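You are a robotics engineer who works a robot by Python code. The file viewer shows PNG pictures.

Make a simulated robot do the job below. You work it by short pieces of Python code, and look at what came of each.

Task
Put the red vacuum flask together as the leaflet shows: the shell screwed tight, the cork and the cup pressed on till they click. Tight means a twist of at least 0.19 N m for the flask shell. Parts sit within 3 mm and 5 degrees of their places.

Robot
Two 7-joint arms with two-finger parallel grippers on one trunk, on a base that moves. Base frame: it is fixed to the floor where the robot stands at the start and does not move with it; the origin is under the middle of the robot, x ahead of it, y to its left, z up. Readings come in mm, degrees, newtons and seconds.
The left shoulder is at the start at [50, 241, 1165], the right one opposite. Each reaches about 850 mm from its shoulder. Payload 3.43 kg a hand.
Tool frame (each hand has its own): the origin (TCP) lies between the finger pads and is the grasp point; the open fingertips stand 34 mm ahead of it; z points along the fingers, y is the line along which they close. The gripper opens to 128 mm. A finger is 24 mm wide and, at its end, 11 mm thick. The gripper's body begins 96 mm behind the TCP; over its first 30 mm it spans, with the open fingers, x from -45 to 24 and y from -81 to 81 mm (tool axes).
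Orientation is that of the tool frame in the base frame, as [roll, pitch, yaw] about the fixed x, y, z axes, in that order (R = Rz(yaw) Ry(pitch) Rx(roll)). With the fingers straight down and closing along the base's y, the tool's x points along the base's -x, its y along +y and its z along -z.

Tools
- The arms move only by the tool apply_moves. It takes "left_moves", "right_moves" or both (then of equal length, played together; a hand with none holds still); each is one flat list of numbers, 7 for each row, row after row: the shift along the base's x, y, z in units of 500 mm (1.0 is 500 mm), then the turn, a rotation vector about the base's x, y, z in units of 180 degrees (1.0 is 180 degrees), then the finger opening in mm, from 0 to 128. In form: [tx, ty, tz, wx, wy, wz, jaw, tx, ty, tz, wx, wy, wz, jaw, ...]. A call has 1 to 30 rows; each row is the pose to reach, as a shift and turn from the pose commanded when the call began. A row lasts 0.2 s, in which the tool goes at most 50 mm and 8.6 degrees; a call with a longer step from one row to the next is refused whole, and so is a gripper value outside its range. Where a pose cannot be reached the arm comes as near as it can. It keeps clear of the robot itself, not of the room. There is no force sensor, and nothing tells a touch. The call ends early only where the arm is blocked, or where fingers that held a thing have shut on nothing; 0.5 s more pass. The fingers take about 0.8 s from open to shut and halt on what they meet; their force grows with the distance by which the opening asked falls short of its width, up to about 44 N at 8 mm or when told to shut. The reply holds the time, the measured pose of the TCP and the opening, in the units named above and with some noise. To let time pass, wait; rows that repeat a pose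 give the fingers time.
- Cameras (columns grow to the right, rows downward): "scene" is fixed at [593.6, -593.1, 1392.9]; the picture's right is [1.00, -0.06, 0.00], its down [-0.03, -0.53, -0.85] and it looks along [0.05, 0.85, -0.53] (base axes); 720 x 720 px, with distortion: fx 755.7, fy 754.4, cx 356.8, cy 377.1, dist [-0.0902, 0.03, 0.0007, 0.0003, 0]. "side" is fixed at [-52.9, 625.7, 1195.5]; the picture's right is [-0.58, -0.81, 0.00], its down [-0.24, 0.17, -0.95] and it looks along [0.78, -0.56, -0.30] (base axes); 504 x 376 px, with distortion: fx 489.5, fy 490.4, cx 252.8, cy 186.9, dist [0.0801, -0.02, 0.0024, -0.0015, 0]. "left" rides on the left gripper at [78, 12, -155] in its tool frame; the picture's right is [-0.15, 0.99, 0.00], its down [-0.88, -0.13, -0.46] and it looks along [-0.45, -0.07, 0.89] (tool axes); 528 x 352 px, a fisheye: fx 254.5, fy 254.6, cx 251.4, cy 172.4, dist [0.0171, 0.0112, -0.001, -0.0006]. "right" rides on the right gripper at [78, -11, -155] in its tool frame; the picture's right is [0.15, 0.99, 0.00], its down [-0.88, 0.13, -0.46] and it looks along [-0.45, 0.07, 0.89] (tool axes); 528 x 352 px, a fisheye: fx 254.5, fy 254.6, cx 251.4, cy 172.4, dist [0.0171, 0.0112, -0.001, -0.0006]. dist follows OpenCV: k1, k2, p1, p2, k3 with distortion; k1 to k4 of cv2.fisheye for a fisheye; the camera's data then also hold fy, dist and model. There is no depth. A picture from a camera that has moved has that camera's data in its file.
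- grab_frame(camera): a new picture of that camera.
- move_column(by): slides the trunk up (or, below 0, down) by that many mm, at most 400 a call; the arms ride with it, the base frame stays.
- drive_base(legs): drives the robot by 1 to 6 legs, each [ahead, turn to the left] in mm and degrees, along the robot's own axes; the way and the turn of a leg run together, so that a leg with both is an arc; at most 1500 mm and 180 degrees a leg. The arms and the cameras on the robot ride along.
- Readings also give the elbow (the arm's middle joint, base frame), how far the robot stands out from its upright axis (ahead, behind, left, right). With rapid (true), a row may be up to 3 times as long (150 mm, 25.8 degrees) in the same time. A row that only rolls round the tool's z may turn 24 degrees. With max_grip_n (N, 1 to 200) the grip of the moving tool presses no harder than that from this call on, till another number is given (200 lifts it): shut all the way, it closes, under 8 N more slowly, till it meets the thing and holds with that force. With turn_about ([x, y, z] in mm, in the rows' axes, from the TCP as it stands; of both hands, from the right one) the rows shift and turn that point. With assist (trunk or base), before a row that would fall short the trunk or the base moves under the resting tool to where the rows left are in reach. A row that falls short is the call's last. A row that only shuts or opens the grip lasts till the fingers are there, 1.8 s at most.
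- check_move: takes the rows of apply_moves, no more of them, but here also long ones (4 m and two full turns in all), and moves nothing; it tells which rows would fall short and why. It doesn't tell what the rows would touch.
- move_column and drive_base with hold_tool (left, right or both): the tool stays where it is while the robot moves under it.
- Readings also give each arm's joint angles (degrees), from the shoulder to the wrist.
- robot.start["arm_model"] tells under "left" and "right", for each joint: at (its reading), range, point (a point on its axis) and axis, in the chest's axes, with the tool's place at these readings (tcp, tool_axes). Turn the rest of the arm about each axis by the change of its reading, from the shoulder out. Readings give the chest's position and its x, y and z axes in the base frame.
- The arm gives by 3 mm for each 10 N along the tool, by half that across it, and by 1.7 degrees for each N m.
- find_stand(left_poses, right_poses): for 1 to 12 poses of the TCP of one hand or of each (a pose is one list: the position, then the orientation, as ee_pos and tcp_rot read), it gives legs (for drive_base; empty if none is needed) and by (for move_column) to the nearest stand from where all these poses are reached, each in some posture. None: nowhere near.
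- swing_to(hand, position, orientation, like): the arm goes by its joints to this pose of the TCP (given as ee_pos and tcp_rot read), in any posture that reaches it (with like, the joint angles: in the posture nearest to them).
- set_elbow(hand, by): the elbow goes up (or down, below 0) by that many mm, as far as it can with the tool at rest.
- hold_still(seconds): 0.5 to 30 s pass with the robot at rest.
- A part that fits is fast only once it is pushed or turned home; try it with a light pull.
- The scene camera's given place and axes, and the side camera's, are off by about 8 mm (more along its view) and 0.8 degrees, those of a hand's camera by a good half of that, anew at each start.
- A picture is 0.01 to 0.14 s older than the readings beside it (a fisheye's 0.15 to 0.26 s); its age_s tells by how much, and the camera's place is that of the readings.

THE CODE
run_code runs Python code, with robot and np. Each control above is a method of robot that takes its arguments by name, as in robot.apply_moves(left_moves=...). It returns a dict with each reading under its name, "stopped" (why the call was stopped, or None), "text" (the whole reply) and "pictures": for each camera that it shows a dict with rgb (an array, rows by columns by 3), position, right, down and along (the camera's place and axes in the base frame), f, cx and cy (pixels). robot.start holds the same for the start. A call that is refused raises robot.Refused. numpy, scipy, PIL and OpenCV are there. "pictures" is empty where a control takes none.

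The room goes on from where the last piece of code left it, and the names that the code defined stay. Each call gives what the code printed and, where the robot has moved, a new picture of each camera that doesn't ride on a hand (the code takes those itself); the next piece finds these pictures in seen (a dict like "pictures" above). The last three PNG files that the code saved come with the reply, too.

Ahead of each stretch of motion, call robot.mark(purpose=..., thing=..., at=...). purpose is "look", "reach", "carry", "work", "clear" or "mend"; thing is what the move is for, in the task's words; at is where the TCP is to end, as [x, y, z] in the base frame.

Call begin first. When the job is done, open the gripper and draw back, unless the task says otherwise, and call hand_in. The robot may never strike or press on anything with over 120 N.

Request:
begin()

```text
The code runs in /workdir/runs/start0.
time_s: 0.0
left_ee_pos: [376.7, 230.5, 1129.4]
left_tcp_rot: [-180.0, 0.0, 180.0]
left_finger_gap: 128.0
left_joint angles: [-27.9, 135.0, 51.1, 110.2, 130.8, -88.0, 49.6]
left_elbow: [167.7, 448.6, 1362.0]
right_ee_pos: [426.7, -111.4, 1114.0]
right_tcp_rot: [-180.0, 0.0, -179.9]
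right_finger_gap: 127.9
right_joint angles: [108.5, 29.1, -79.9, 95.8, -71.2, 106.8, -109.1]
right_elbow: [317.0, -373.1, 1257.1]
trunk travel left (down, up): [-336.0, 65.0]
robot x, y, heading: [-3.8, -3.7, -0.1]
stands out: [471.0, 280.0, 522.0, 439.0]
chest position: [1.2, -0.0, 1165.2]
chest axes: [[1.0, 0.0, 0.0], [0.0, 1.0, 0.0], [0.0, 0.0, 1.0]]
at 0 s; pictures: scene, side
```

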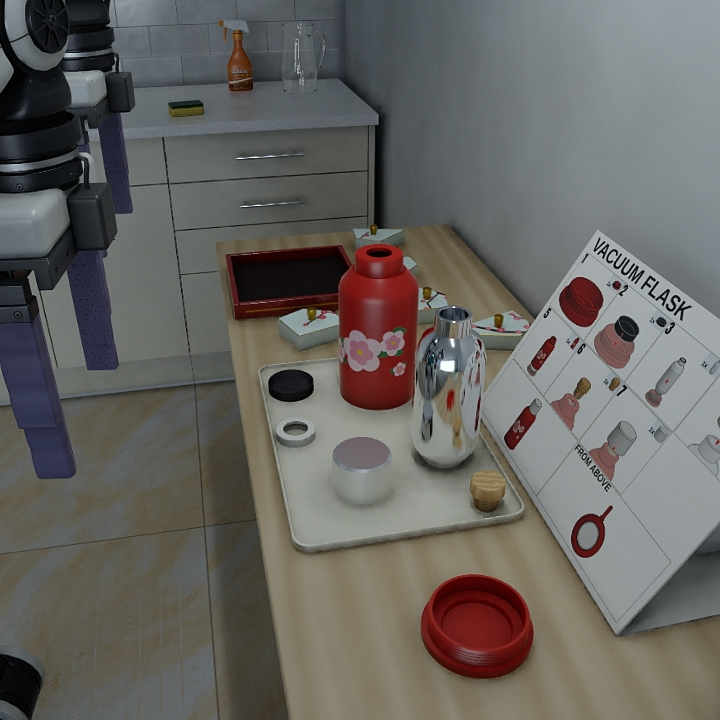

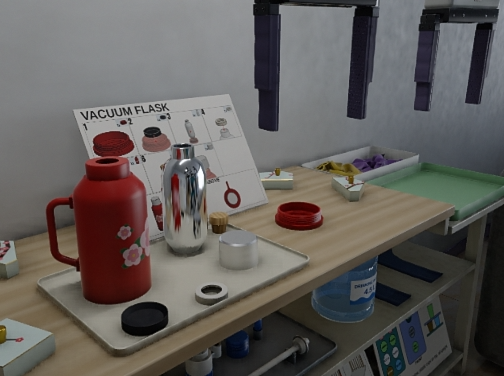

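```python
from PIL import Image
import cv2, json
print(robot.start.keys())
P={}
for c in ['scene','side','left','right']:
    r=robot.grab_frame(camera=c)
    P[c]=r['pictures'][c]
    print(c,{k:v for k,v in P[c].items() if k!='rgb'})
    Image.fromarray(P[c]['rgb']).save(f'{c}0.png')
print(robot.start['arm_model'])
def crop(p,box,s,name):
    im=Image.fromarray(p['rgb']).crop(box); im=im.resize((im.width*s,im.height*s),Image.BICUBIC); im.save(name)
crop(P['scene'],(470,210,720,650),3,'c1.png')
```

```text
dict_keys(['stopped', 'text', 'time_s', 'left_ee_pos', 'left_tcp_rot', 'left_finger_gap', 'left_joint angles', 'left_elbow', 'right_ee_pos', 'right_tcp_rot', 'right_finger_gap', 'right_joint angles', 'right_elbow', 'trunk travel left (down, up)', 'robot x, y, heading', 'stands out', 'chest position', 'chest axes', 'pictures', 'arm_model'])
scene {'position': array([ 593.6, -593.1, 1392.9]), 'right': array([ 0.9981, -0.0623,  0.    ]), 'down': array([-0.0329, -0.5268, -0.8494]), 'along': array([ 0.0529,  0.8477, -0.5278]), 'f': 755.7, 'cx': 356.8, 'cy': 377.1, 'fy': 754.4, 'dist': array([-0.0902,  0.03  ,  0.0007,  0.0003,  0.    ]), 'model': 'radial', 'age_s': 0.128}
side {'position': array([ -52.9,  625.7, 1195.5]), 'right': array([-0.5823, -0.813 ,  0.    ]), 'down': array([-0.2437,  0.1746, -0.954 ]), 'along': array([ 0.7756, -0.5555, -0.2998]), 'f': 489.5, 'cx': 252.8, 'cy': 186.9, 'fy': 490.4, 'dist': array([ 0.0801, -0.02  ,  0.0024, -0.0015,  0.    ]), 'model': 'radial', 'age_s': 0.113}
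left {'position': array([ 296.8,  243.1, 1283.6]), 'right': array([1.470e-01, 9.891e-01, 9.000e-04]), 'down': array([ 0.8803, -0.1313,  0.456 ]), 'along': array([ 0.4511, -0.0662, -0.8899]), 'f': 254.5, 'cx': 251.4, 'cy': 172.4, 'fy': 254.6, 'dist': array([ 0.0171,  0.0112, -0.001 , -0.0006]), 'model': 'fisheye', 'age_s': 0.211}
right {'position': array([ 348.3, -123.7, 1268.4]), 'right': array([-0.1464,  0.9892, -0.    ]), 'down': array([0.8812, 0.1304, 0.4546]), 'along': array([ 0.4497,  0.0666, -0.8907]), 'f': 254.5, 'cx': 251.4, 'cy': 172.4, 'fy': 254.6, 'dist': array([ 0.0171,  0.0112, -0.001 , -0.0006]), 'model': 'fisheye', 'age_s': 0.206}
{'left': {'at': [-27.92, 134.95, 51.13, 110.22, 130.77, -88.01, 49.57], 'range': [[-66.0, 170.0], [-23.0, 147.0], [-147.0, 147.0], [2.0, 144.0], [-164.0, 164.0], [-115.0, 115.0], [-172.0, 172.0]], 'point': [[50.0, 176.8, 0.0], [50.0, 241.2, 0.0], [80.8, 307.0, 58.1], [168.8, 449.5, 197.4], [242.9, 386.0, 207.1], [375.1, 230.8, 200.0], [375.1, 230.8, 145.0]], 'axis': [[0.0, -1.0, 0.0], [0.8836, 0.0, -0.4683], [-0.3308, -0.7077, -0.6243], [0.48, 0.4434, -0.757], [-0.6481, 0.7607, 0.0346], [-0.7612, -0.6485, 0.0002], [0.0001, 0.0003, 1.0]], 'slides': [False, False, False, False, False, False, False], 'tcp': [375.1, 230.7, -36.0], 'tool_axes': [[-1.0, 0.0, 0.0001], [0.0, 1.0, -0.0003], [-0.0001, -0.0003, -1.0]]}, 'right': {'at': [108.49, 29.13, -79.88, 95.77, -71.25, 106.8, -109.11], 'range': [[-66.0, 170.0], [-23.0, 147.0], [-147.0, 147.0], [2.0, 144.0], [-164.0, 164.0], [-115.0, 115.0], [-172.0, 172.0]], 'point': [[50.0, -176.7, 0.0], [50.0, -241.1, 0.0], [127.0, -286.4, 25.8], [314.8, -374.9, 92.3], [362.2, -296.0, 126.2], [426.1, -111.5, 185.1], [426.1, -111.5, 130.1]], 'axis': [[0.0, -1.0, 0.0], [0.3171, 0.0, -0.9484], [0.8284,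 -0.4868, 0.277], [-0.3933, -0.1534, 0.9065], [0.3135, 0.9045, 0.2891], [-0.9449, 0.3275, 0.0001], [-0.0001, 0.0, -1.0]], 'slides': [False, False, False, False, False, False, False], 'tcp': [426.1, -111.5, -50.9], 'tool_axes': [[-1.0, 0.0001, 0.0001], [0.0001, 1.0, 0.0], [-0.0001, 0.0, -1.0]]}}
at 0 s; pictures: left0.png, right0.png, c1.png
```

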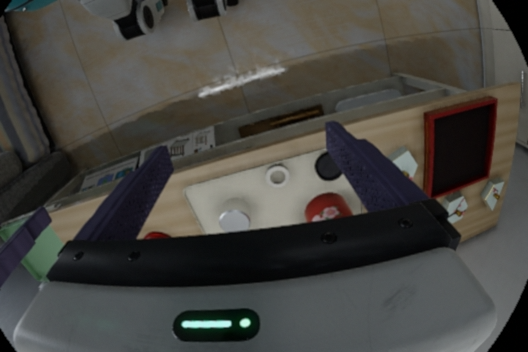

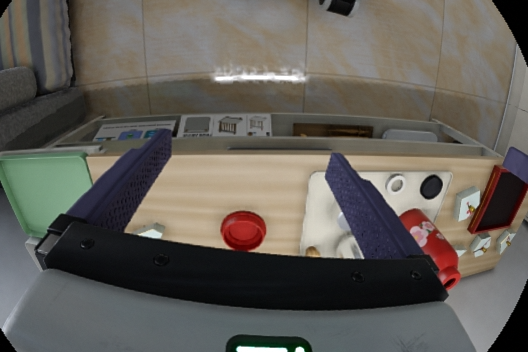

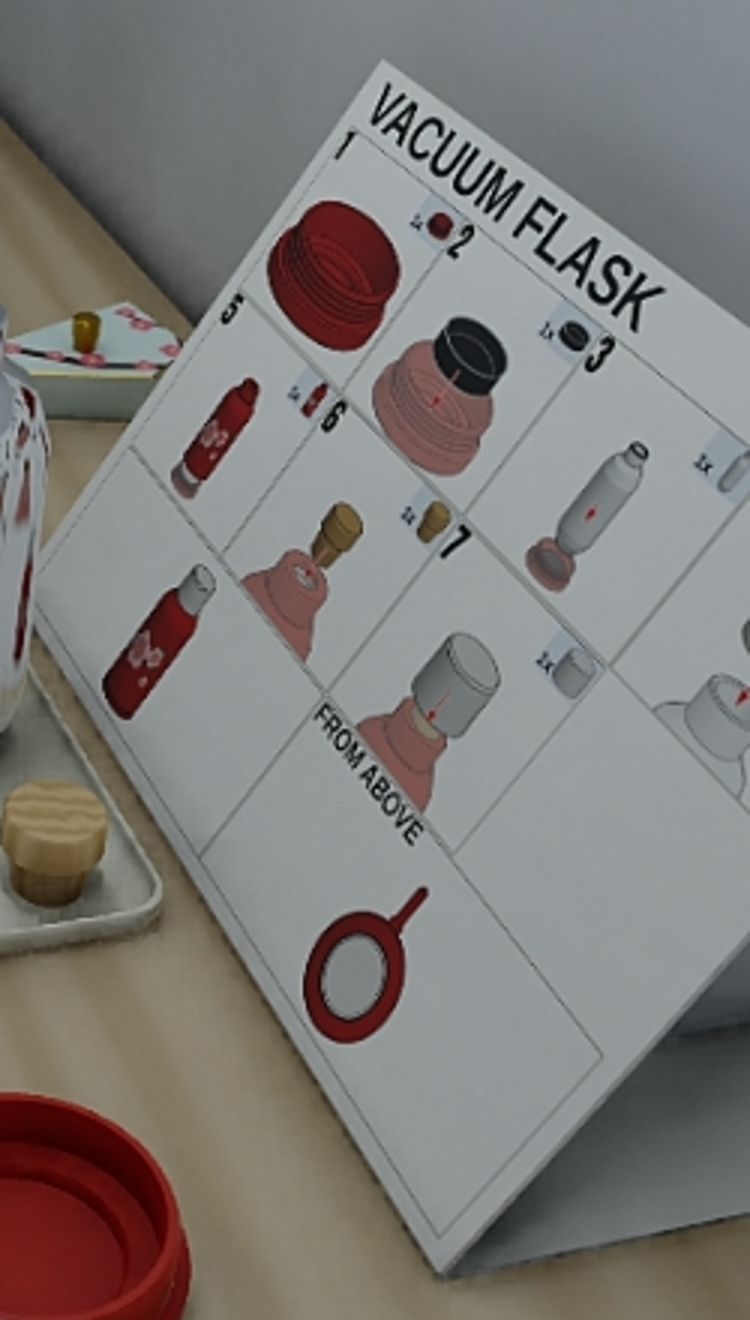

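```python
def avg(c,n=8):
    ims=[];
    for i in range(n):
        p=robot.grab_frame(camera=c)['pictures'][c]; ims.append(p['rgb'].astype(float))
    p=dict(p); p['rgb']=np.clip(np.mean(ims,0)+.5,0,255).astype(np.uint8); return p
S0=avg('scene'); D0=avg('side'); L0=avg('left'); R0=avg('right')
def crop(p,box,s,name,gamma=1.0):
    a=p['rgb']
    if gamma!=1: a=(255*(a/255.)**gamma).astype(np.uint8)
    im=Image.fromarray(a).crop(box); im=im.resize((im.width*s,im.height*s),Image.BICUBIC); im.save(name)
crop(D0,(30,80,340,360),4,'c1.png',0.8)
crop(S0,(250,230,550,560),4,'c2.png',0.8)
crop(S0,(400,555,560,700),6,'c3.png',0.7)
print(robot.grab_frame(camera='left')['text'])
```

```text
taken
at 0 s; pictures: c1.png, c2.png, c3.png
```

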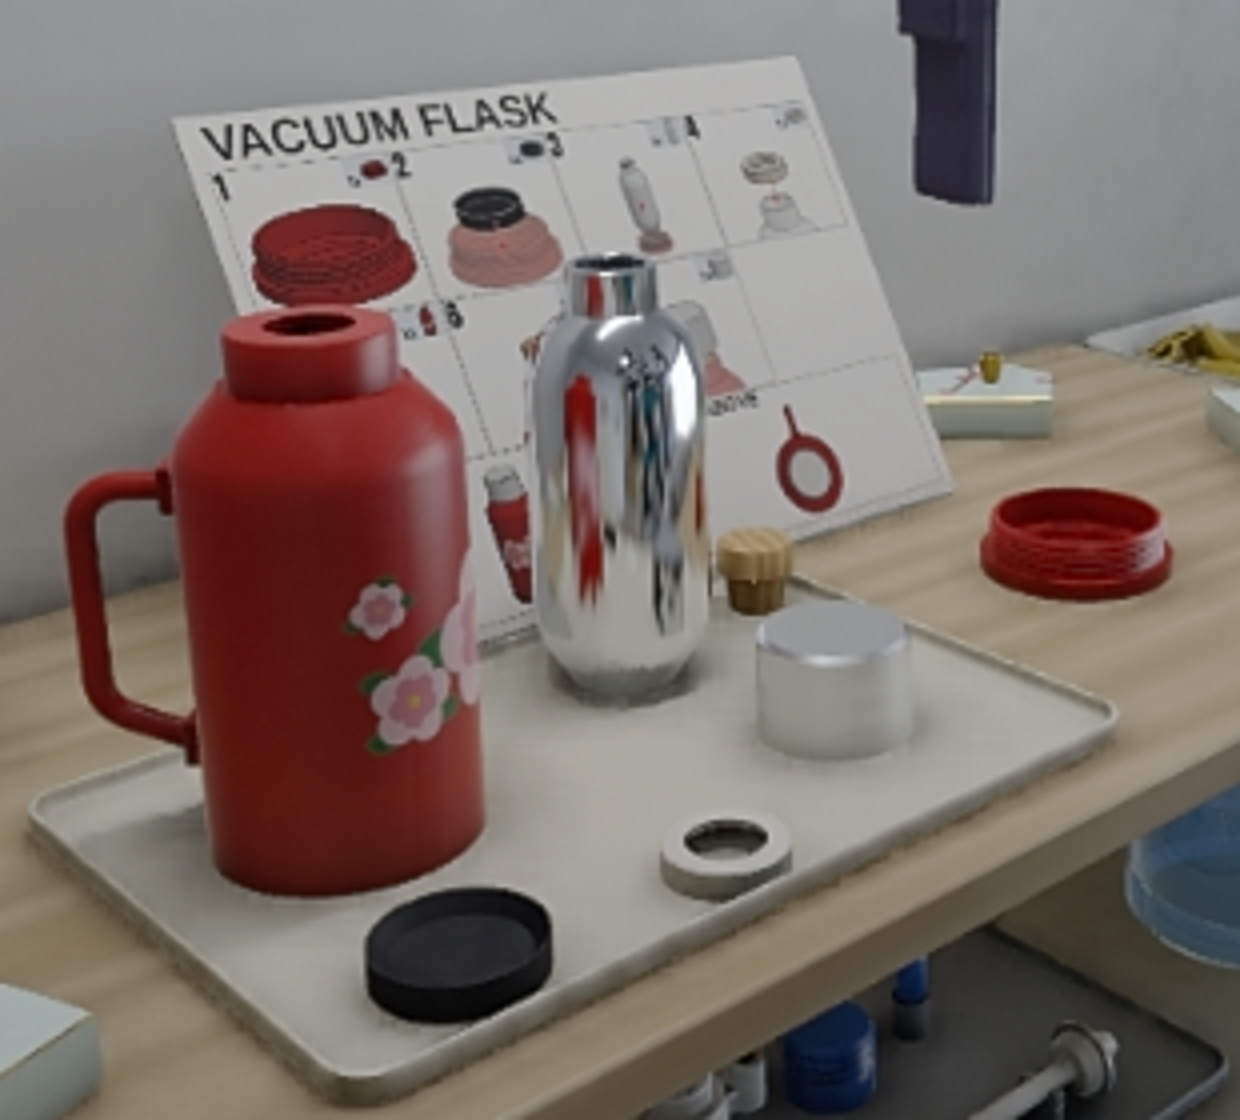

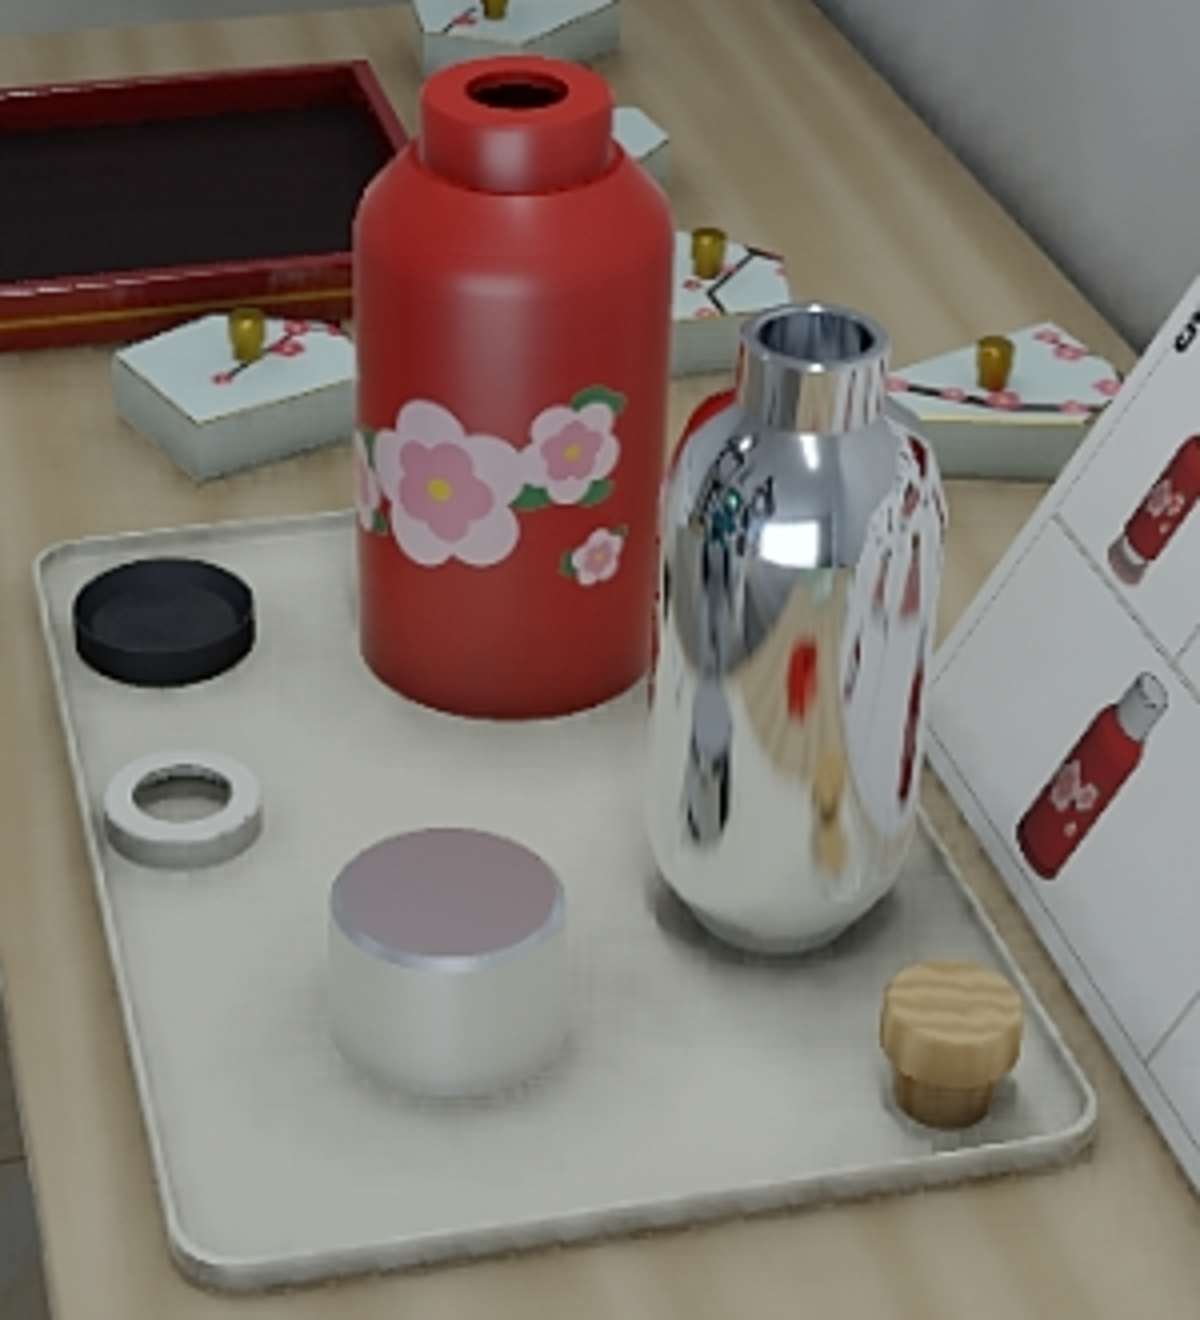

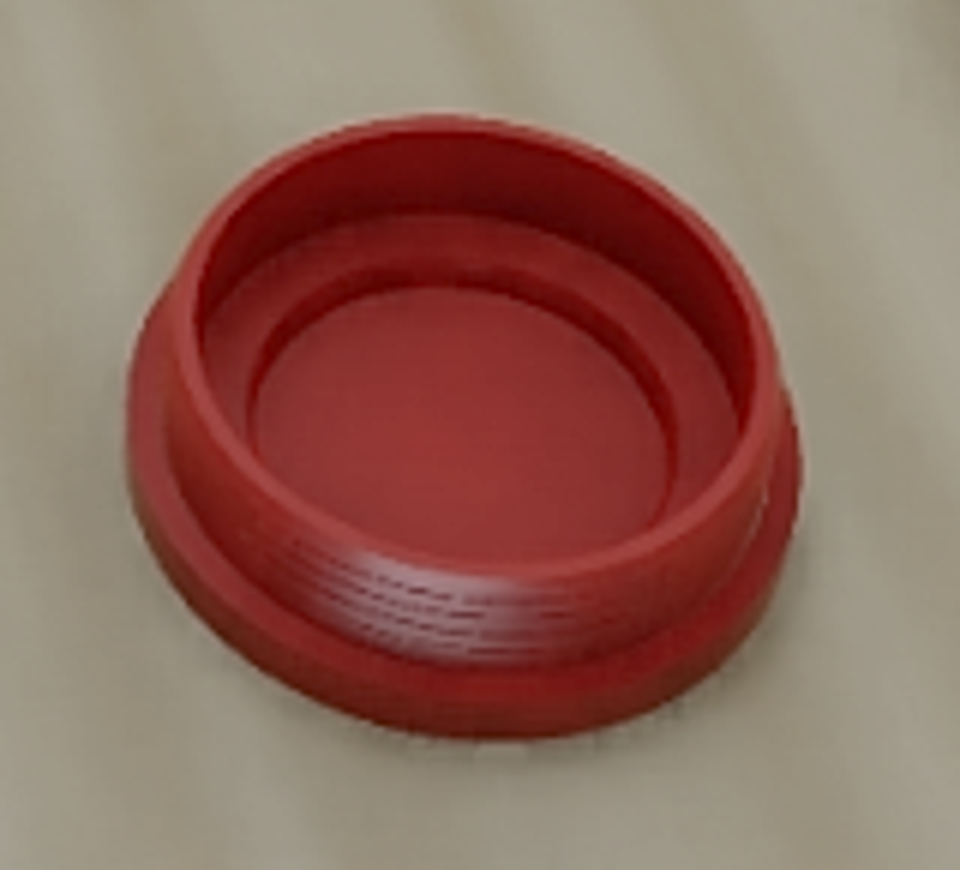

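```python
from scipy.spatial.transform import Rotation as Rot
from scipy.optimize import least_squares
def camR(p):
    M=np.array([p['right'],p['down'],p['along']],float)
    U,s,Vt=np.linalg.svd(M); return U@Vt
def proj(p,X):
    X=np.atleast_2d(np.asarray(X,float)); c=(X-p['position'])@camR(p).T
    x=c[:,0]/c[:,2]; y=c[:,1]/c[:,2]; d=p['dist']
    if p['model']=='fisheye':
        r=np.hypot(c[:,0],c[:,1]); th=np.arctan2(r,c[:,2]); td=th*(1+d[0]*th**2+d[1]*th**4+d[2]*th**6+d[3]*th**8)
        xd=td*c[:,0]/np.maximum(r,1e-9); yd=td*c[:,1]/np.maximum(r,1e-9)
    else:
        r2=x*x+y*y; k=1+d[0]*r2+d[1]*r2**2+d[4]*r2**3
        xd=x*k+2*d[2]*x*y+d[3]*(r2+2*x*x); yd=y*k+d[2]*(r2+2*y*y)+2*d[3]*x*y
    return np.c_[p['f']*xd+p['cx'],p['fy']*yd+p['cy']]
def ray(p,uv):
    uv=np.atleast_2d(np.asarray(uv,float)); K=np.array([[p['f'],0,p['cx']],[0,p['fy'],p['cy']],[0,0,1]])
    if p['model']=='fisheye': n=cv2.fisheye.undistortPoints(uv.reshape(-1,1,2),K,np.array(p['dist'],float)).reshape(-1,2)
    else: n=cv2.undistortPoints(uv.reshape(-1,1,2),K,np.array(p['dist'],float)).reshape(-1,2)
    d=np.c_[n,np.ones(len(n))]@camR(p); return d/np.linalg.norm(d,axis=1)[:,None]
def onz(p,uv,z):
    d=ray(p,uv); t=(z-p['position'][2])/d[:,2]; return p['position']+d*t[:,None]
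def tri(obs):
    A=np.zeros((3,3)); b=np.zeros(3); L=[]
    for p,uv in obs:
        d=ray(p,uv)[0]; M=np.eye(3)-np.outer(d,d); A+=M; b+=M@p['position']; L.append((M,p['position']))
    X=np.linalg.solve(A,b); return X,[round(float(np.linalg.norm(M@(X-o))),1) for M,o in L]
np.set_printoptions(precision=2,suppress=True,linewidth=160)
s=lambda u,v:(250+u/4-.5,230+v/4-.5); d=lambda u,v:(30+u/4-.5,80+v/4-.5)
for n,a,b in [('shelltop',s(517,90),d(310,323)),('linertop',s(815,336),d(611,263)),('cork',s(952,997),d(756,540)),('cup',s(448,892),d(833,628)),('ring',s(182,792),d(727,840)),('pad',s(164,603),d(458,934)),('base',(400+478/6,555+345/6),d(1079,515))]:
    print(n,*tri([(S0,a),(D0,b)]))
crop(R0,(200,150,480,300),5,'c1.png',0.8)
crop(L0,(130,130,410,260),5,'c2.png',0.8)
```

```text
shelltop [685.97 373.27 998.86] [6.0, 6.0]
linertop [760.54 203.43 987.88] [5.6, 5.6]
cork [797.89 102.9  815.11] [6.1, 6.1]
cup [650.09 150.54 826.47] [7.1, 7.1]
ring [566.03 259.47 789.86] [7.1, 7.1]
pad [558.61 378.86 793.32] [7.8, 7.8]
base [751.8  -89.46 803.06] [6.2, 6.2]
at 0 s; pictures: c1.png, c2.png
```

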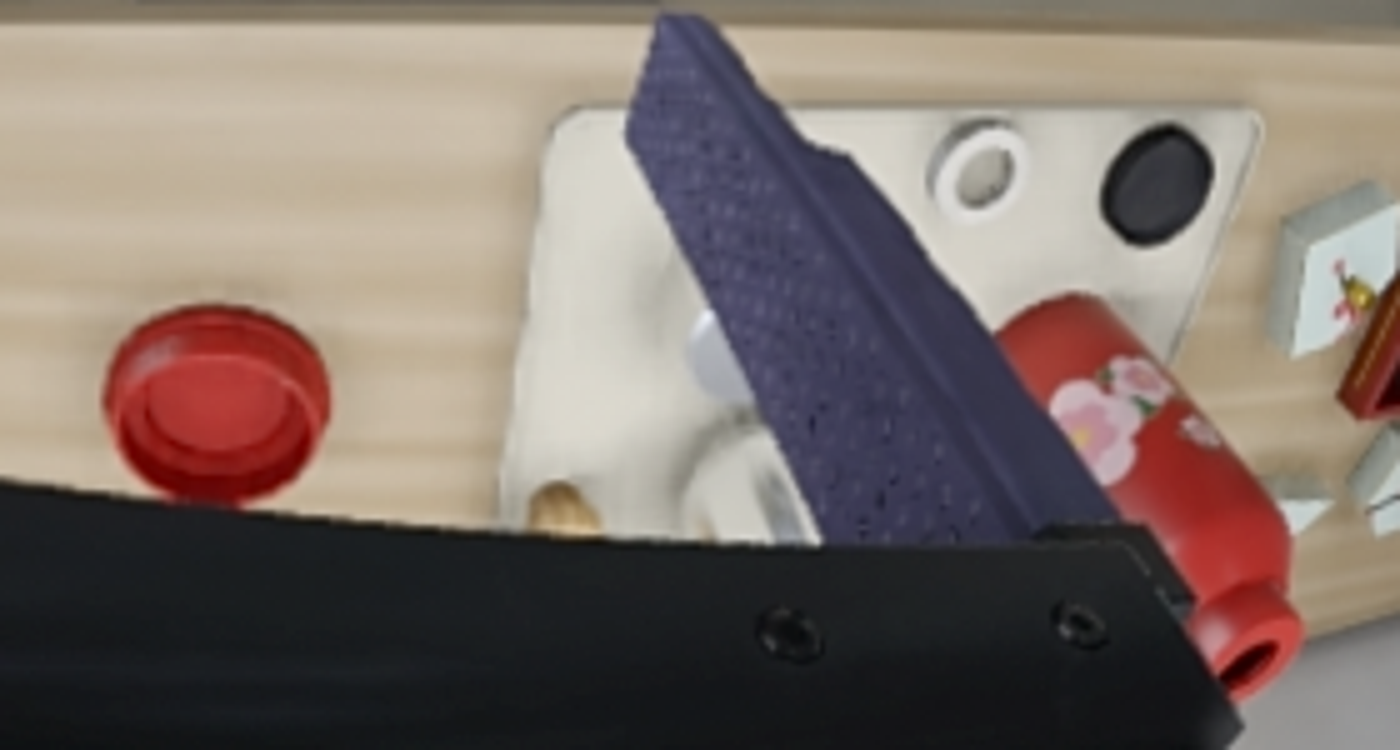

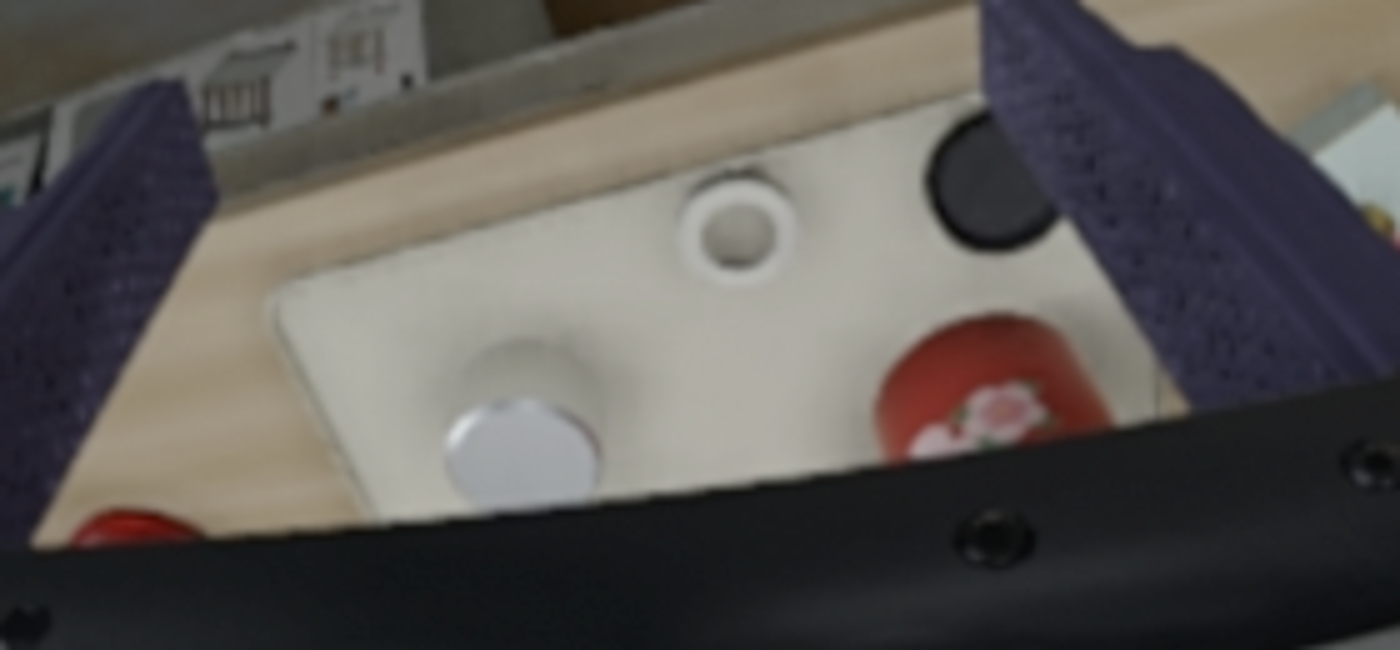

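```python
r=robot.grab_frame(camera='left'); print({k:v for k,v in r.items() if k!='pictures'})
for i in range(4):
    p=robot.grab_frame(camera='left')['pictures']['left']; print(p['position'],p['along']*100,p['right']*100)
print('wheel',onz(S0,[(20,690)],50),onz(L0,[(150,18),(205,8)],50),onz(R0,[(340,5)],50))
print('table edge',onz(S0,[(216,243),(290,719)],775))
print('leaflet',onz(S0,[(618,635),(481,412)],775),tri([(S0,(597,230)),(D0,d(172,118))]))
crop(S0,(0,150,160,490),4,'c1.png',0.7)
crop(D0,(235,0,504,145),5,'c2.png',0.6)
print(np.std(robot.grab_frame(camera='scene')['pictures']['scene']['rgb'].astype(float)-S0['rgb']))
```

```text
{'stopped': None, 'text': 'taken', 'taken': ''}
[ 296.8  243.1 1283.6] [ 45.11  -6.62 -88.99] [14.7  98.91  0.09]
[ 296.8  243.1 1283.6] [ 45.11  -6.62 -88.99] [14.7  98.91  0.09]
[ 296.8  243.1 1283.6] [ 45.11  -6.62 -88.99] [14.7  98.91  0.09]
[ 296.8  243.1 1283.6] [ 45.11  -6.62 -88.99] [14.7  98.91  0.09]
wheel [[-39.63 388.32  50.  ]] [[  33.48 -205.1    50.  ]
 [  53.03   65.33   50.  ]] [[ 41.16 246.35  50.  ]]
table edge [[ 382.56  974.8   775.  ]
 [ 558.55 -183.02  775.  ]]
leaflet [[ 888.55 -111.47  775.  ]
 [ 828.71  292.64  775.  ]] (array([ 973.72,  336.1 , 1039.94]), [5.9, 5.9])
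0.861528574759128
at 0 s; pictures: c1.png, c2.png
```

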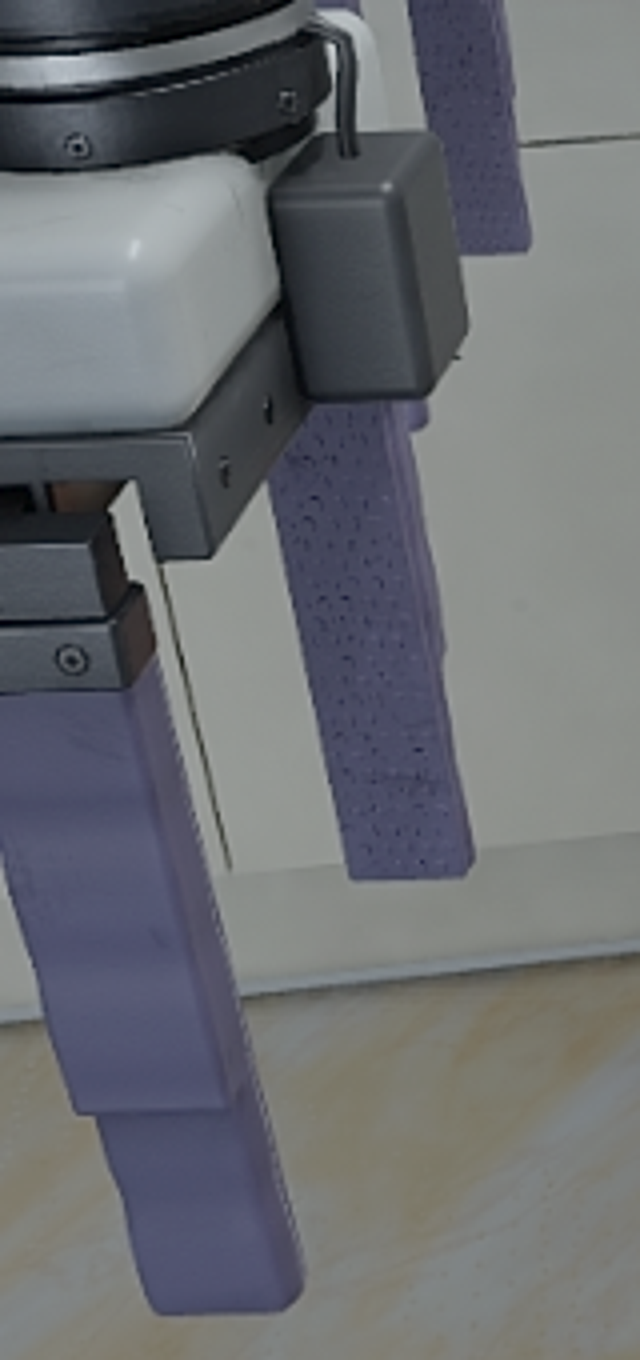

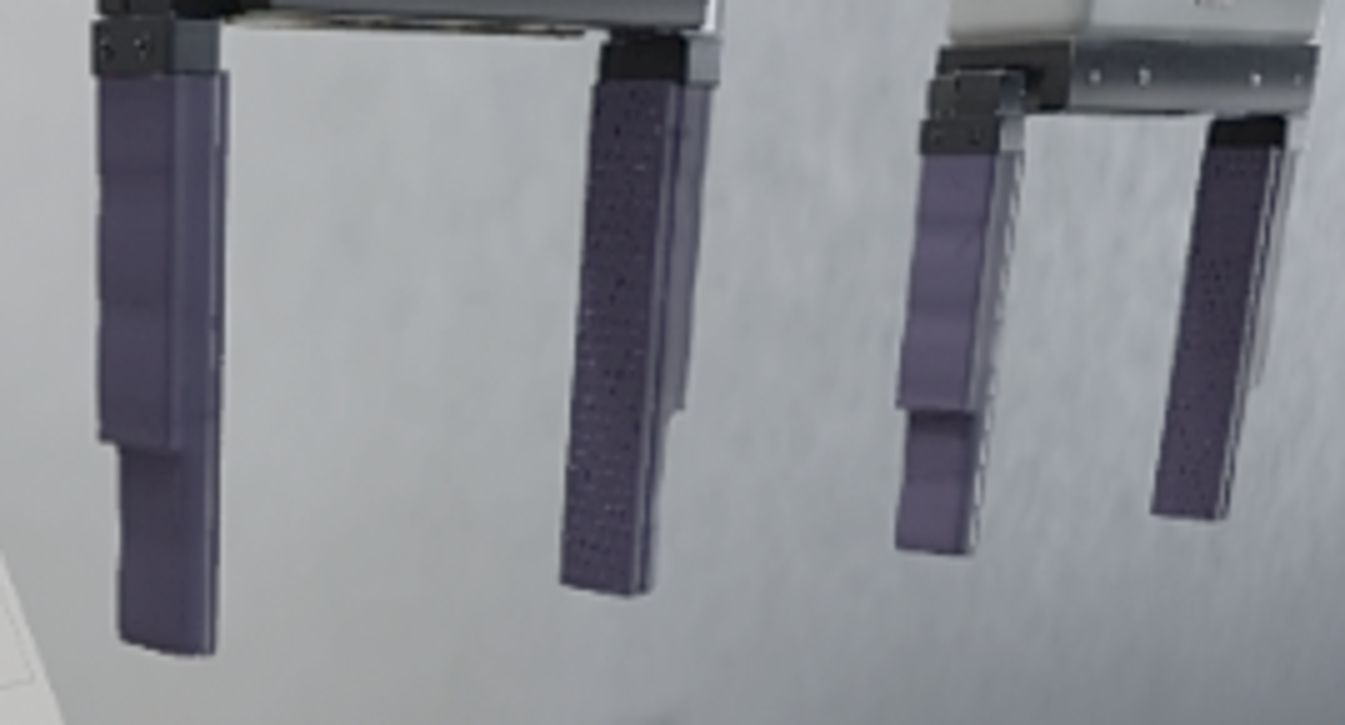

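```python
from PIL import ImageDraw
def Rm(rpy): return Rot.from_euler('xyz',rpy,degrees=True).as_matrix()
st=robot.start
def toolpose(r,h): return np.array(r[h+'_ee_pos'],float),Rm(r[h+'_tcp_rot']),float(r[h+'_finger_gap'])
def show(p,box,s,name,curves=(),pts=(),gamma=0.7):
    a=(255*(p['rgb']/255.)**gamma).astype(np.uint8)
    im=Image.fromarray(a).crop(box); im=im.resize((im.width*s,im.height*s),Image.BICUBIC); dr=ImageDraw.Draw(im)
    f=lambda uv:(np.atleast_2d(uv)+.5-np.array(box[:2]))*s
    for c in curves: dr.line([tuple(q) for q in f(c)],fill=(0,255,0),width=1)
    for c in pts:
        if len(c):
            for q in f(c): dr.ellipse([q[0]-1.5,q[1]-1.5,q[0]+1.5,q[1]+1.5],fill=(255,255,0))
    if name: im.save(name)
    return im
def fingerlines(r,h):
    t,R,g=toolpose(r,h); out=[]
    for sg in (1,-1):
        y=sg*g/2
        c=np.r_[np.linspace([12,y,-80],[12,y,34],12),np.linspace([-12,y,34],[-12,y,-80],12)]
        out.append(c@R.T+t)
    return out
show(L0,(50,100,450,260),4,'c1.png',[proj(L0,c) for c in fingerlines(st,'left')],gamma=.55)
show(R0,(50,110,450,270),4,'c2.png',[proj(R0,c) for c in fingerlines(st,'right')])
show(S0,(0,150,160,490),4,'c3.png',[proj(S0,c) for c in fingerlines(st,'right')+fingerlines(st,'left')])
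for h,p in (('left',L0),('right',R0)):
    t,R,g=toolpose(st,h); print(st[h+'_tcp_rot'],R.T@(p['position']-t)); print(np.round(camR(p)@R*100,2))
```

```text
[-180.0, 0.0, 180.0] [  79.9   12.6 -154.2]
[[-14.7   98.91  -0.09]
 [-88.03 -13.13 -45.6 ]
 [-45.11  -6.62  89.  ]]
[-180.0, 0.0, -179.9] [  78.42  -12.16 -154.4 ]
[[ 14.47  98.95  -0.  ]
 [-88.13  12.89 -45.46]
 [-44.98   6.58  89.07]]
at 0 s; pictures: c1.png, c2.png, c3.png
```

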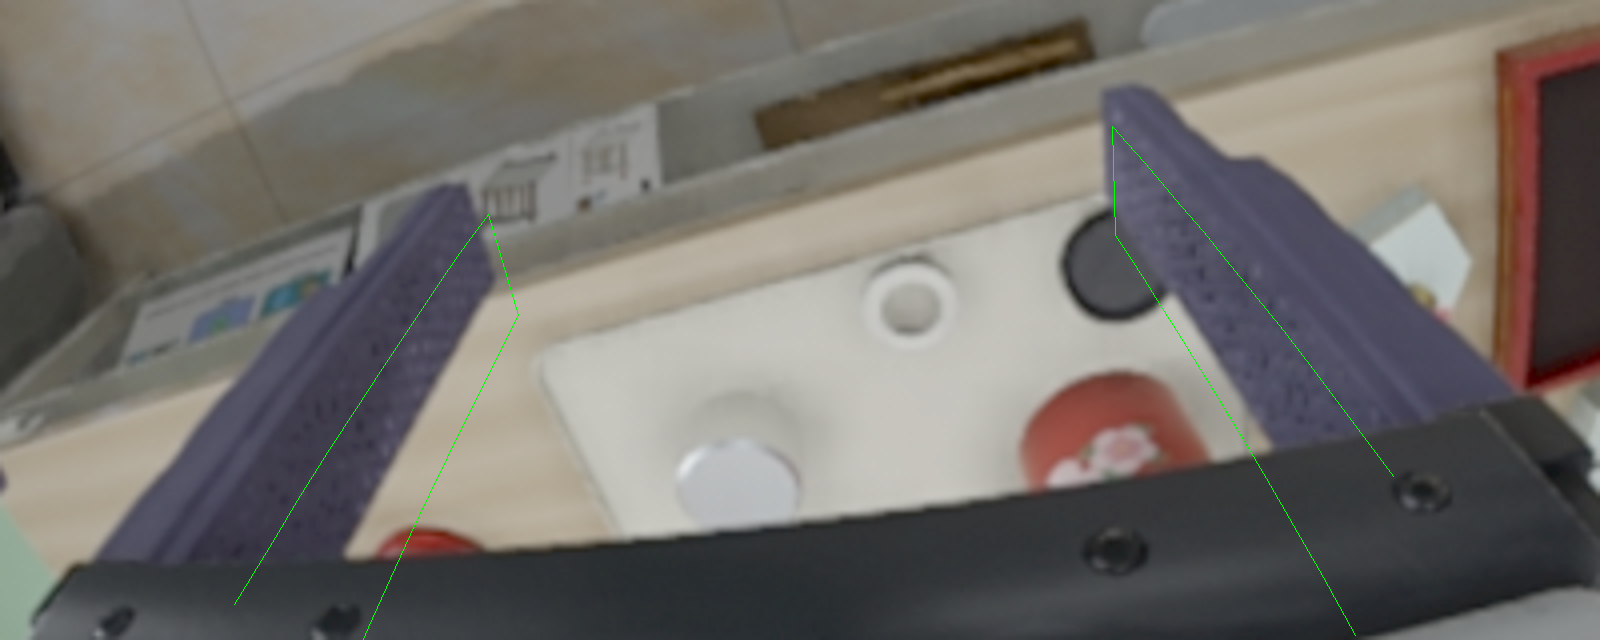

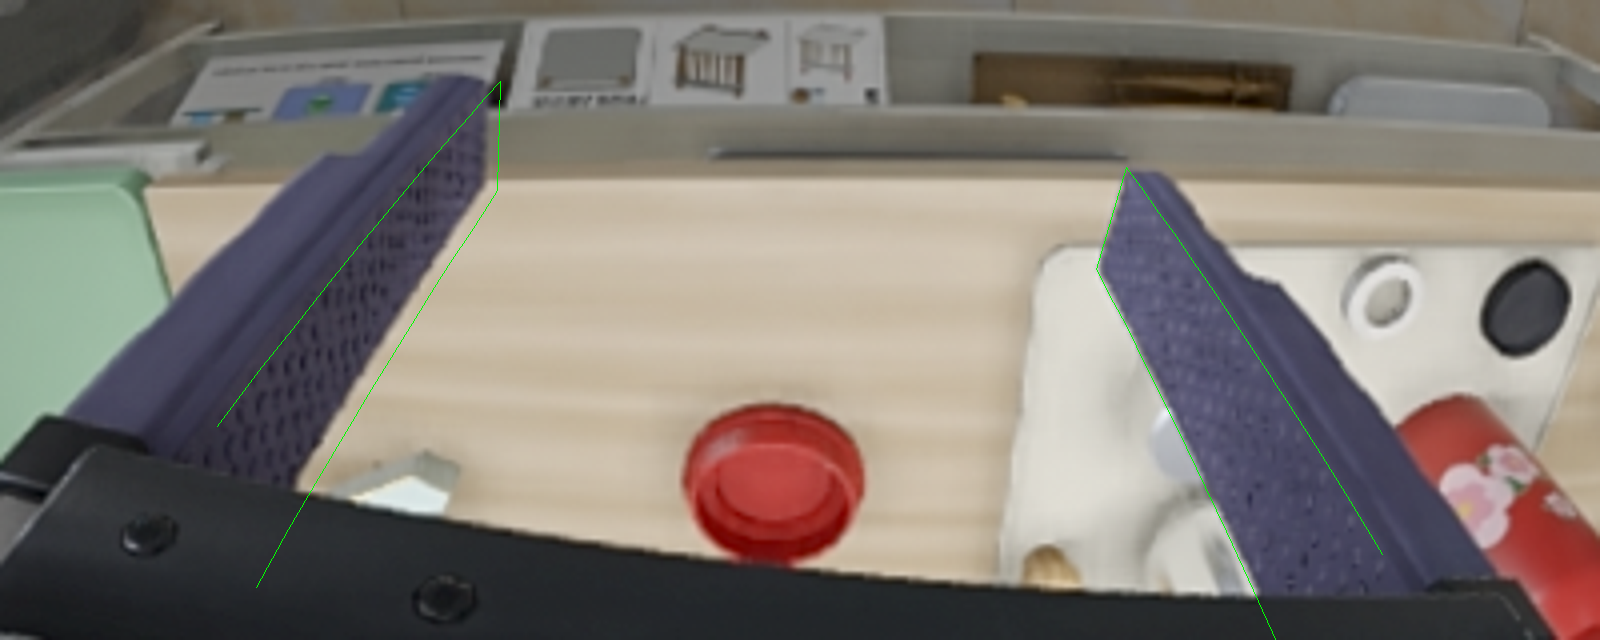

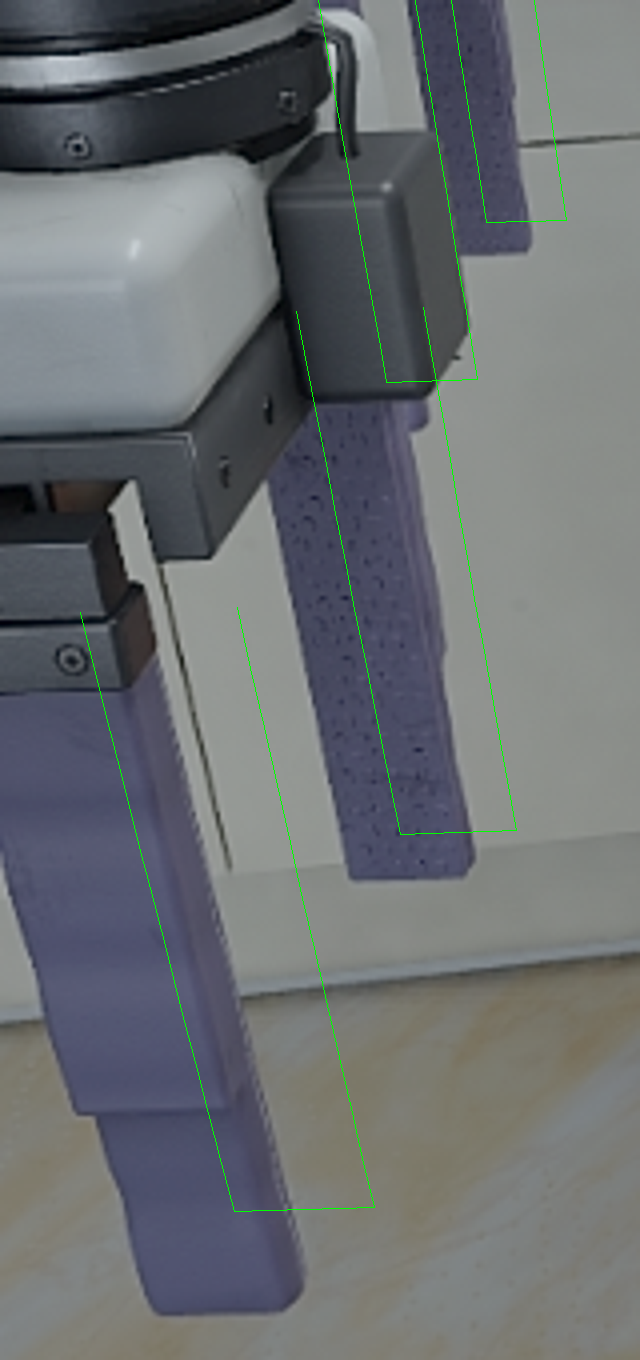

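```python
def nommount(h):
    sg=1 if h=='left' else -1
    az=sg*np.arctan2(11.5,78); ti=np.radians(27.08)
    al=np.array([-np.sin(ti)*np.cos(az),-np.sin(ti)*np.sin(az),np.cos(ti)]); ri=np.array([-np.sin(az),np.cos(az),0]); dn=np.cross(al,ri)
    return np.array([78,sg*11.5,-154.7]),np.array([ri,dn,al])
def tool_from_cam(p,h):
    m,M=nommount(h); R=camR(p).T@M; return p['position']-R@m,R
def corr(p,dl):
    q=dict(p); R=camR(p); q['position']=p['position']+R.T@dl[:3]
    R2=Rot.from_rotvec(np.radians(dl[3:])).as_matrix()@R; q['right'],q['down'],q['along']=R2; return q
def toolcam(h):
    m,M=nommount(h); q={k:L0[k] for k in ('f','fy','cx','cy','dist','model')}; q['position']=m; q['right'],q['down'],q['along']=M; return q
def cr(o,sc): return lambda u,v:(o[0]+u/sc-.5,o[1]+v/sc-.5)
sf=cr((0,150),4); df=cr((235,0),5); lf=cr((50,100),4); rf=cr((50,110),4); r5=cr((200,150),5); l5=cr((130,130),5)
TL=np.array([375.4,230.8,1129.1]); TR=np.array([426.3,-111.6,1114.0]); Rd=np.diag([-1.,1,-1])
fp=[('scene',TR+Rd@[12,64,34],sf(348,880)),('scene',TR+Rd@[-12,64,34],sf(465,878)),('scene',TL+Rd@[-12,64,34],sf(528,253)),
('scene',TR+Rd@[12,-75,34],sf(150,1315)),('scene',TR+Rd@[-12,-75,34],sf(292,1312)),
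('side',TL+Rd@[-12,-64,34],df(560,584)),('side',TL+Rd@[12,-64,34],df(633,597)),('side',TL+Rd@[12,64,34],df(216,654)),('side',TL+Rd@[-12,75,34],df(116,640)),
('side',TR+Rd@[-12,75,34],df(894,548)),('side',TR+Rd@[12,64,34],df(973,553)),('side',TR+Rd@[-12,-64,34],df(1151,513)),('side',TR+Rd@[12,-64,34],df(1214,520))]
hp=[('left',[12,-64,34],lf(465,183)),('left',[-12,-64,34],lf(494,280)),('left',[12,64,34],lf(1102,90)),('left',[-12,64,34],lf(1107,194)),
('right',[12,-64,34],rf(487,80)),('right',[-12,-64,34],rf(486,184)),('right',[12,64,34],rf(1127,170)),('right',[-12,64,34],rf(1099,269))]
op={'shell':[('scene',s(517,90)),('side',d(310,323)),('right',r5(1251,666))],'liner':[('scene',s(815,336)),('side',d(611,263))],'cork':[('scene',s(952,997)),('side',d(756,540))],
'cup':[('scene',s(448,892)),('side',d(833,628)),('left',l5(523,462))],'ring':[('scene',s(182,790)),('side',d(727,839)),('left',l5(738,237)),('right',r5(985,177))],
'pad':[('scene',s(164,603)),('side',d(458,934)),('right',r5(1163,189))],'base':[('scene',(400+478/6-.5,555+345/6-.5)),('side',d(1079,515)),('right',r5(215,430))]}
C0={'scene':S0,'side':D0,'left':L0,'right':R0}; cams=list(C0)
def res(x):
    dl={c:x[6*i:6*i+6] for i,c in enumerate(cams)}; X=x[24:].reshape(-1,3); out=[]
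    Q={c:corr(C0[c],dl[c]) for c in cams}
    for c in cams: out+=list(dl[c]/(np.array([5,5,9,.5,.5,.5])*(1 if c in('scene','side') else .6)))
    for c,Xp,uv in fp: out+=list((proj(Q[c],Xp)[0]-uv)/1.0)
    for c,Xp,uv in hp: out+=list((proj(corr(toolcam(c),dl[c]),Xp)[0]-uv)/0.7)
    for i,n in enumerate(op):
        for c,uv in op[n]: out+=list((proj(Q[c],X[i])[0]-uv)/0.5)
    return np.array(out)
x0=np.r_[np.zeros(24),np.concatenate([tri([(C0[c],uv) for c,uv in op[n]])[0] for n in op])]
sol=least_squares(res,x0); print(sol.fun.round(1)); print(sol.x[:24].reshape(4,6)); print(dict(zip(op,sol.x[24:].reshape(-1,3))))
DL={c:sol.x[6*i:6*i+6] for i,c in enumerate(cams)}; TOP=dict(zip(op,sol.x[24:].reshape(-1,3)))
```

```text
[ 1.1 -1.2  1.1 -0.6 -0.2 -0.3 -0.3 -0.5 -0.1  0.4 -0.   0.7  1.4  1.5  0.8  0.7 -0.1 -0.4 -0.2 -0.6  0.7  1.1 -1.1 -0.1  0.   0.4  0.2 -0.2 -0.5 -0.4 -0.
  0.   0.6 -0.5 -0.8 -0.2 -1.3 -0.2  0.9 -0.3 -0.   0.1 -0.3 -0.   1.4  0.3 -0.1 -0.1  0.5  0.1  0.1 -1.5  0.8  1.1 -0.1 -1.2 -0.3  2.   0.5 -1.   0.   1.8
  0.1 -1.5 -1.   0.1 -0.2 -0.7 -0.2  0.1 -1.2 -0.5  0.  -0.1  0.1  0.1 -0.2  0.2 -0.3 -0.4 -0.1 -0.2  0.3  0.7 -0.1  0.8  0.4  0.6 -0.4 -0.8 -0.2 -0.8  0.9
 -0.3  0.2  0.3  0.5  0.4  1.1  0.9 -0.3  0.2 -0.1  0.3 -0.   0.9]
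[[ 5.72 -6.13 10.25 -0.29 -0.11 -0.16]
 [-1.46 -2.66 -0.75  0.19 -0.01  0.33]
 [ 4.3   4.4   4.3   0.2  -0.02 -0.13]
 [-0.73 -1.82  4.04  0.33 -0.33 -0.03]]
{'shell': array([ 691.97,  375.96, 1002.17]), 'liner': array([765.1 , 206.27, 991.06]), 'cork': array([800.46, 107.7 , 819.18]), 'cup': array([653.28, 155.28, 830.45]), 'ring': array([570.37, 263.79, 795.12]), 'pad': array([563.14, 382.69, 797.26]), 'base': array([752.96, -82.56, 807.47])}
at 0 s; pictures: none, as the robot has not moved
```

```python
def circ(c,r,z,a0=0,a1=360,n=73):
    a=np.radians(np.linspace(a0,a1,n)); return np.c_[c[0]+r*np.cos(a),c[1]+r*np.sin(a),np.full(n,z)]
def rz(p,uv,c):
    # silhouette point -> radius and height about the vertical axis at c
    dd=ray(p,uv)[0]; o=p['position']; t=((np.array(c[:2])-o[:2])@dd[:2])/(dd[:2]@dd[:2]); X=o+t*dd
    return round(np.linalg.norm(X[:2]-c[:2]),1),round(X[2],1)
def zfront(p,uv,c,r,far=False):
    dd=ray(p,uv)[0]; o=p['position']; a=dd[:2]@dd[:2]; b=2*(o[:2]-c[:2])@dd[:2]; cc=np.sum((o[:2]-c[:2])**2)-r*r
    t=(-b+(1 if far else -1)*np.sqrt(b*b-4*a*cc))/(2*a); return round((o+t*dd)[2],1)
Sc=corr(S0,DL['scene']); Dc=corr(D0,DL['side']); b6=cr((400,555),6)
for n,pts in {'shell':[s(421,95),s(613,95),s(354,235),s(674,235),s(359,640),s(412,150),s(620,150)],'liner':[s(741,338),s(890,338),s(664,520),s(945,520),s(647,830),s(916,830)],'cork':[s(883,1000),s(1022,1000),s(893,1090),s(995,1090)],'cup':[s(330,905),s(567,905)],'ring':[s(103,797),s(262,797)],'pad':[s(73,607),s(256,603)],'base':[b6(127,420),b6(803,460),b6(178,330),b6(778,380),b6(197,330),b6(755,380),b6(248,410),b6(680,450)]}.items():
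    print(n,[rz(Sc,q,TOP[n]) for q in pts])
print('shell bottom',zfront(Sc,s(510,719),TOP['shell'],54),'neck',zfront(Sc,s(517,193),TOP['shell'],32.5))
print('pad',zfront(Sc,s(165,687),TOP['pad'],34),'ring',zfront(Sc,s(183,867),TOP['ring'],27),'cup',zfront(Sc,s(450,1096),TOP['cup'],36))
print('cork',zfront(Sc,s(955,1088),TOP['cork'],20.5),zfront(Sc,s(946,1128),TOP['cork'],15),'liner neck',zfront(Sc,s(820,434),TOP['liner'],21.5))
print('base',zfront(Sc,b6(500,740),TOP['base'],55),zfront(Sc,b6(500,700),TOP['base'],55),zfront(Sc,b6(440,208),TOP['base'],44.5,True),zfront(Sc,b6(440,287),TOP['base'],35.5,True))
```

```text
shell [(np.float64(32.5), np.float64(999.9)), (np.float64(32.8), np.float64(1000.7)), (np.float64(55.9), np.float64(948.3)), (np.float64(55.4), np.float64(949.7)), (np.float64(56.4), np.float64(780.9)), (np.float64(35.6), np.float64(979.7)), (np.float64(35.7), np.float64(980.6))]
liner [(np.float64(21.7), np.float64(989.1)), (np.float64(21.9), np.float64(992.2)), (np.float64(42.0), np.float64(926.0)), (np.float64(43.1), np.float64(933.0)), (np.float64(42.9), np.float64(808.4)), (np.float64(44.0), np.float64(817.1))]
cork [(np.float64(20.1), np.float64(815.2)), (np.float64(20.6), np.float64(822.2)), (np.float64(14.3), np.float64(780.6)), (np.float64(16.2), np.float64(786.2))]
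cup [(np.float64(36.1), np.float64(826.5)), (np.float64(36.5), np.float64(826.8))]
ring [(np.float64(27.1), np.float64(795.3)), (np.float64(26.9), np.float64(791.4))]
pad [(np.float64(34.0), np.float64(798.7)), (np.float64(34.2), np.float64(796.0))]
base [(np.float64(56.5), np.float64(781.4)), (np.float64(54.7), np.float64(799.8)), (np.float64(49.1), np.float64(804.1)), (np.float64(48.4), np.float64(816.3)), (np.float64(46.0), np.float64(804.2)), (np.float64(44.8), np.float64(814.7)), (np.float64(36.4), np.float64(785.1)), (np.float64(35.0), np.float64(793.3))]
shell bottom 780.3 neck 978.0
pad 782.2 ring 783.1 cup 779.6
cork 801.5 780.9 liner neck 969.8
base 778.0 788.0 791.8 781.8
at 0 s; pictures: none, as the robot has not moved
```

```python
show(L0,(0,0,528,130),3,'c1.png',gamma=.6)
show(R0,(0,0,528,170),3,'c2.png',gamma=.6)
show(S0,(255,360,335,455),10,'c3.png',gamma=.45)
o=[180,0,180]
Lp=[[563,383,823]+o,[753,-83,825]+o,[765,206,1005]+o,[570,264,820]+o,[692,376,1015]+o,[753,-83,1260]+o,[800,108,840]+o,[653,155,840]+o]
print(robot.find_stand(left_poses=Lp))
Lp2=[[563,383,823]+o,[753,-83,825]+o,[570,264,820]+o,[692,376,1015]+o,[753,-83,1260]+o]
Rp2=[[765,206,1005]+o,[800,108,840]+o,[753,-83,1060]+o]
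print(robot.find_stand(left_poses=Lp2,right_poses=Rp2))
```

```text
{'stopped': None, 'text': 'legs: [[0.0, -26.6], [335.4, 0.0], [0.0, 11.6]]\nby: 0.0', 'legs': [[0.0, -26.6], [335.4, 0.0], [0.0, 11.6]], 'by': 0.0, 'pictures': {}}
{'stopped': None, 'text': 'legs: None\nby: None', 'legs': None, 'by': None, 'pictures': {}}
at 0 s; pictures: scene, side, c1.png, c2.png, c3.png
```

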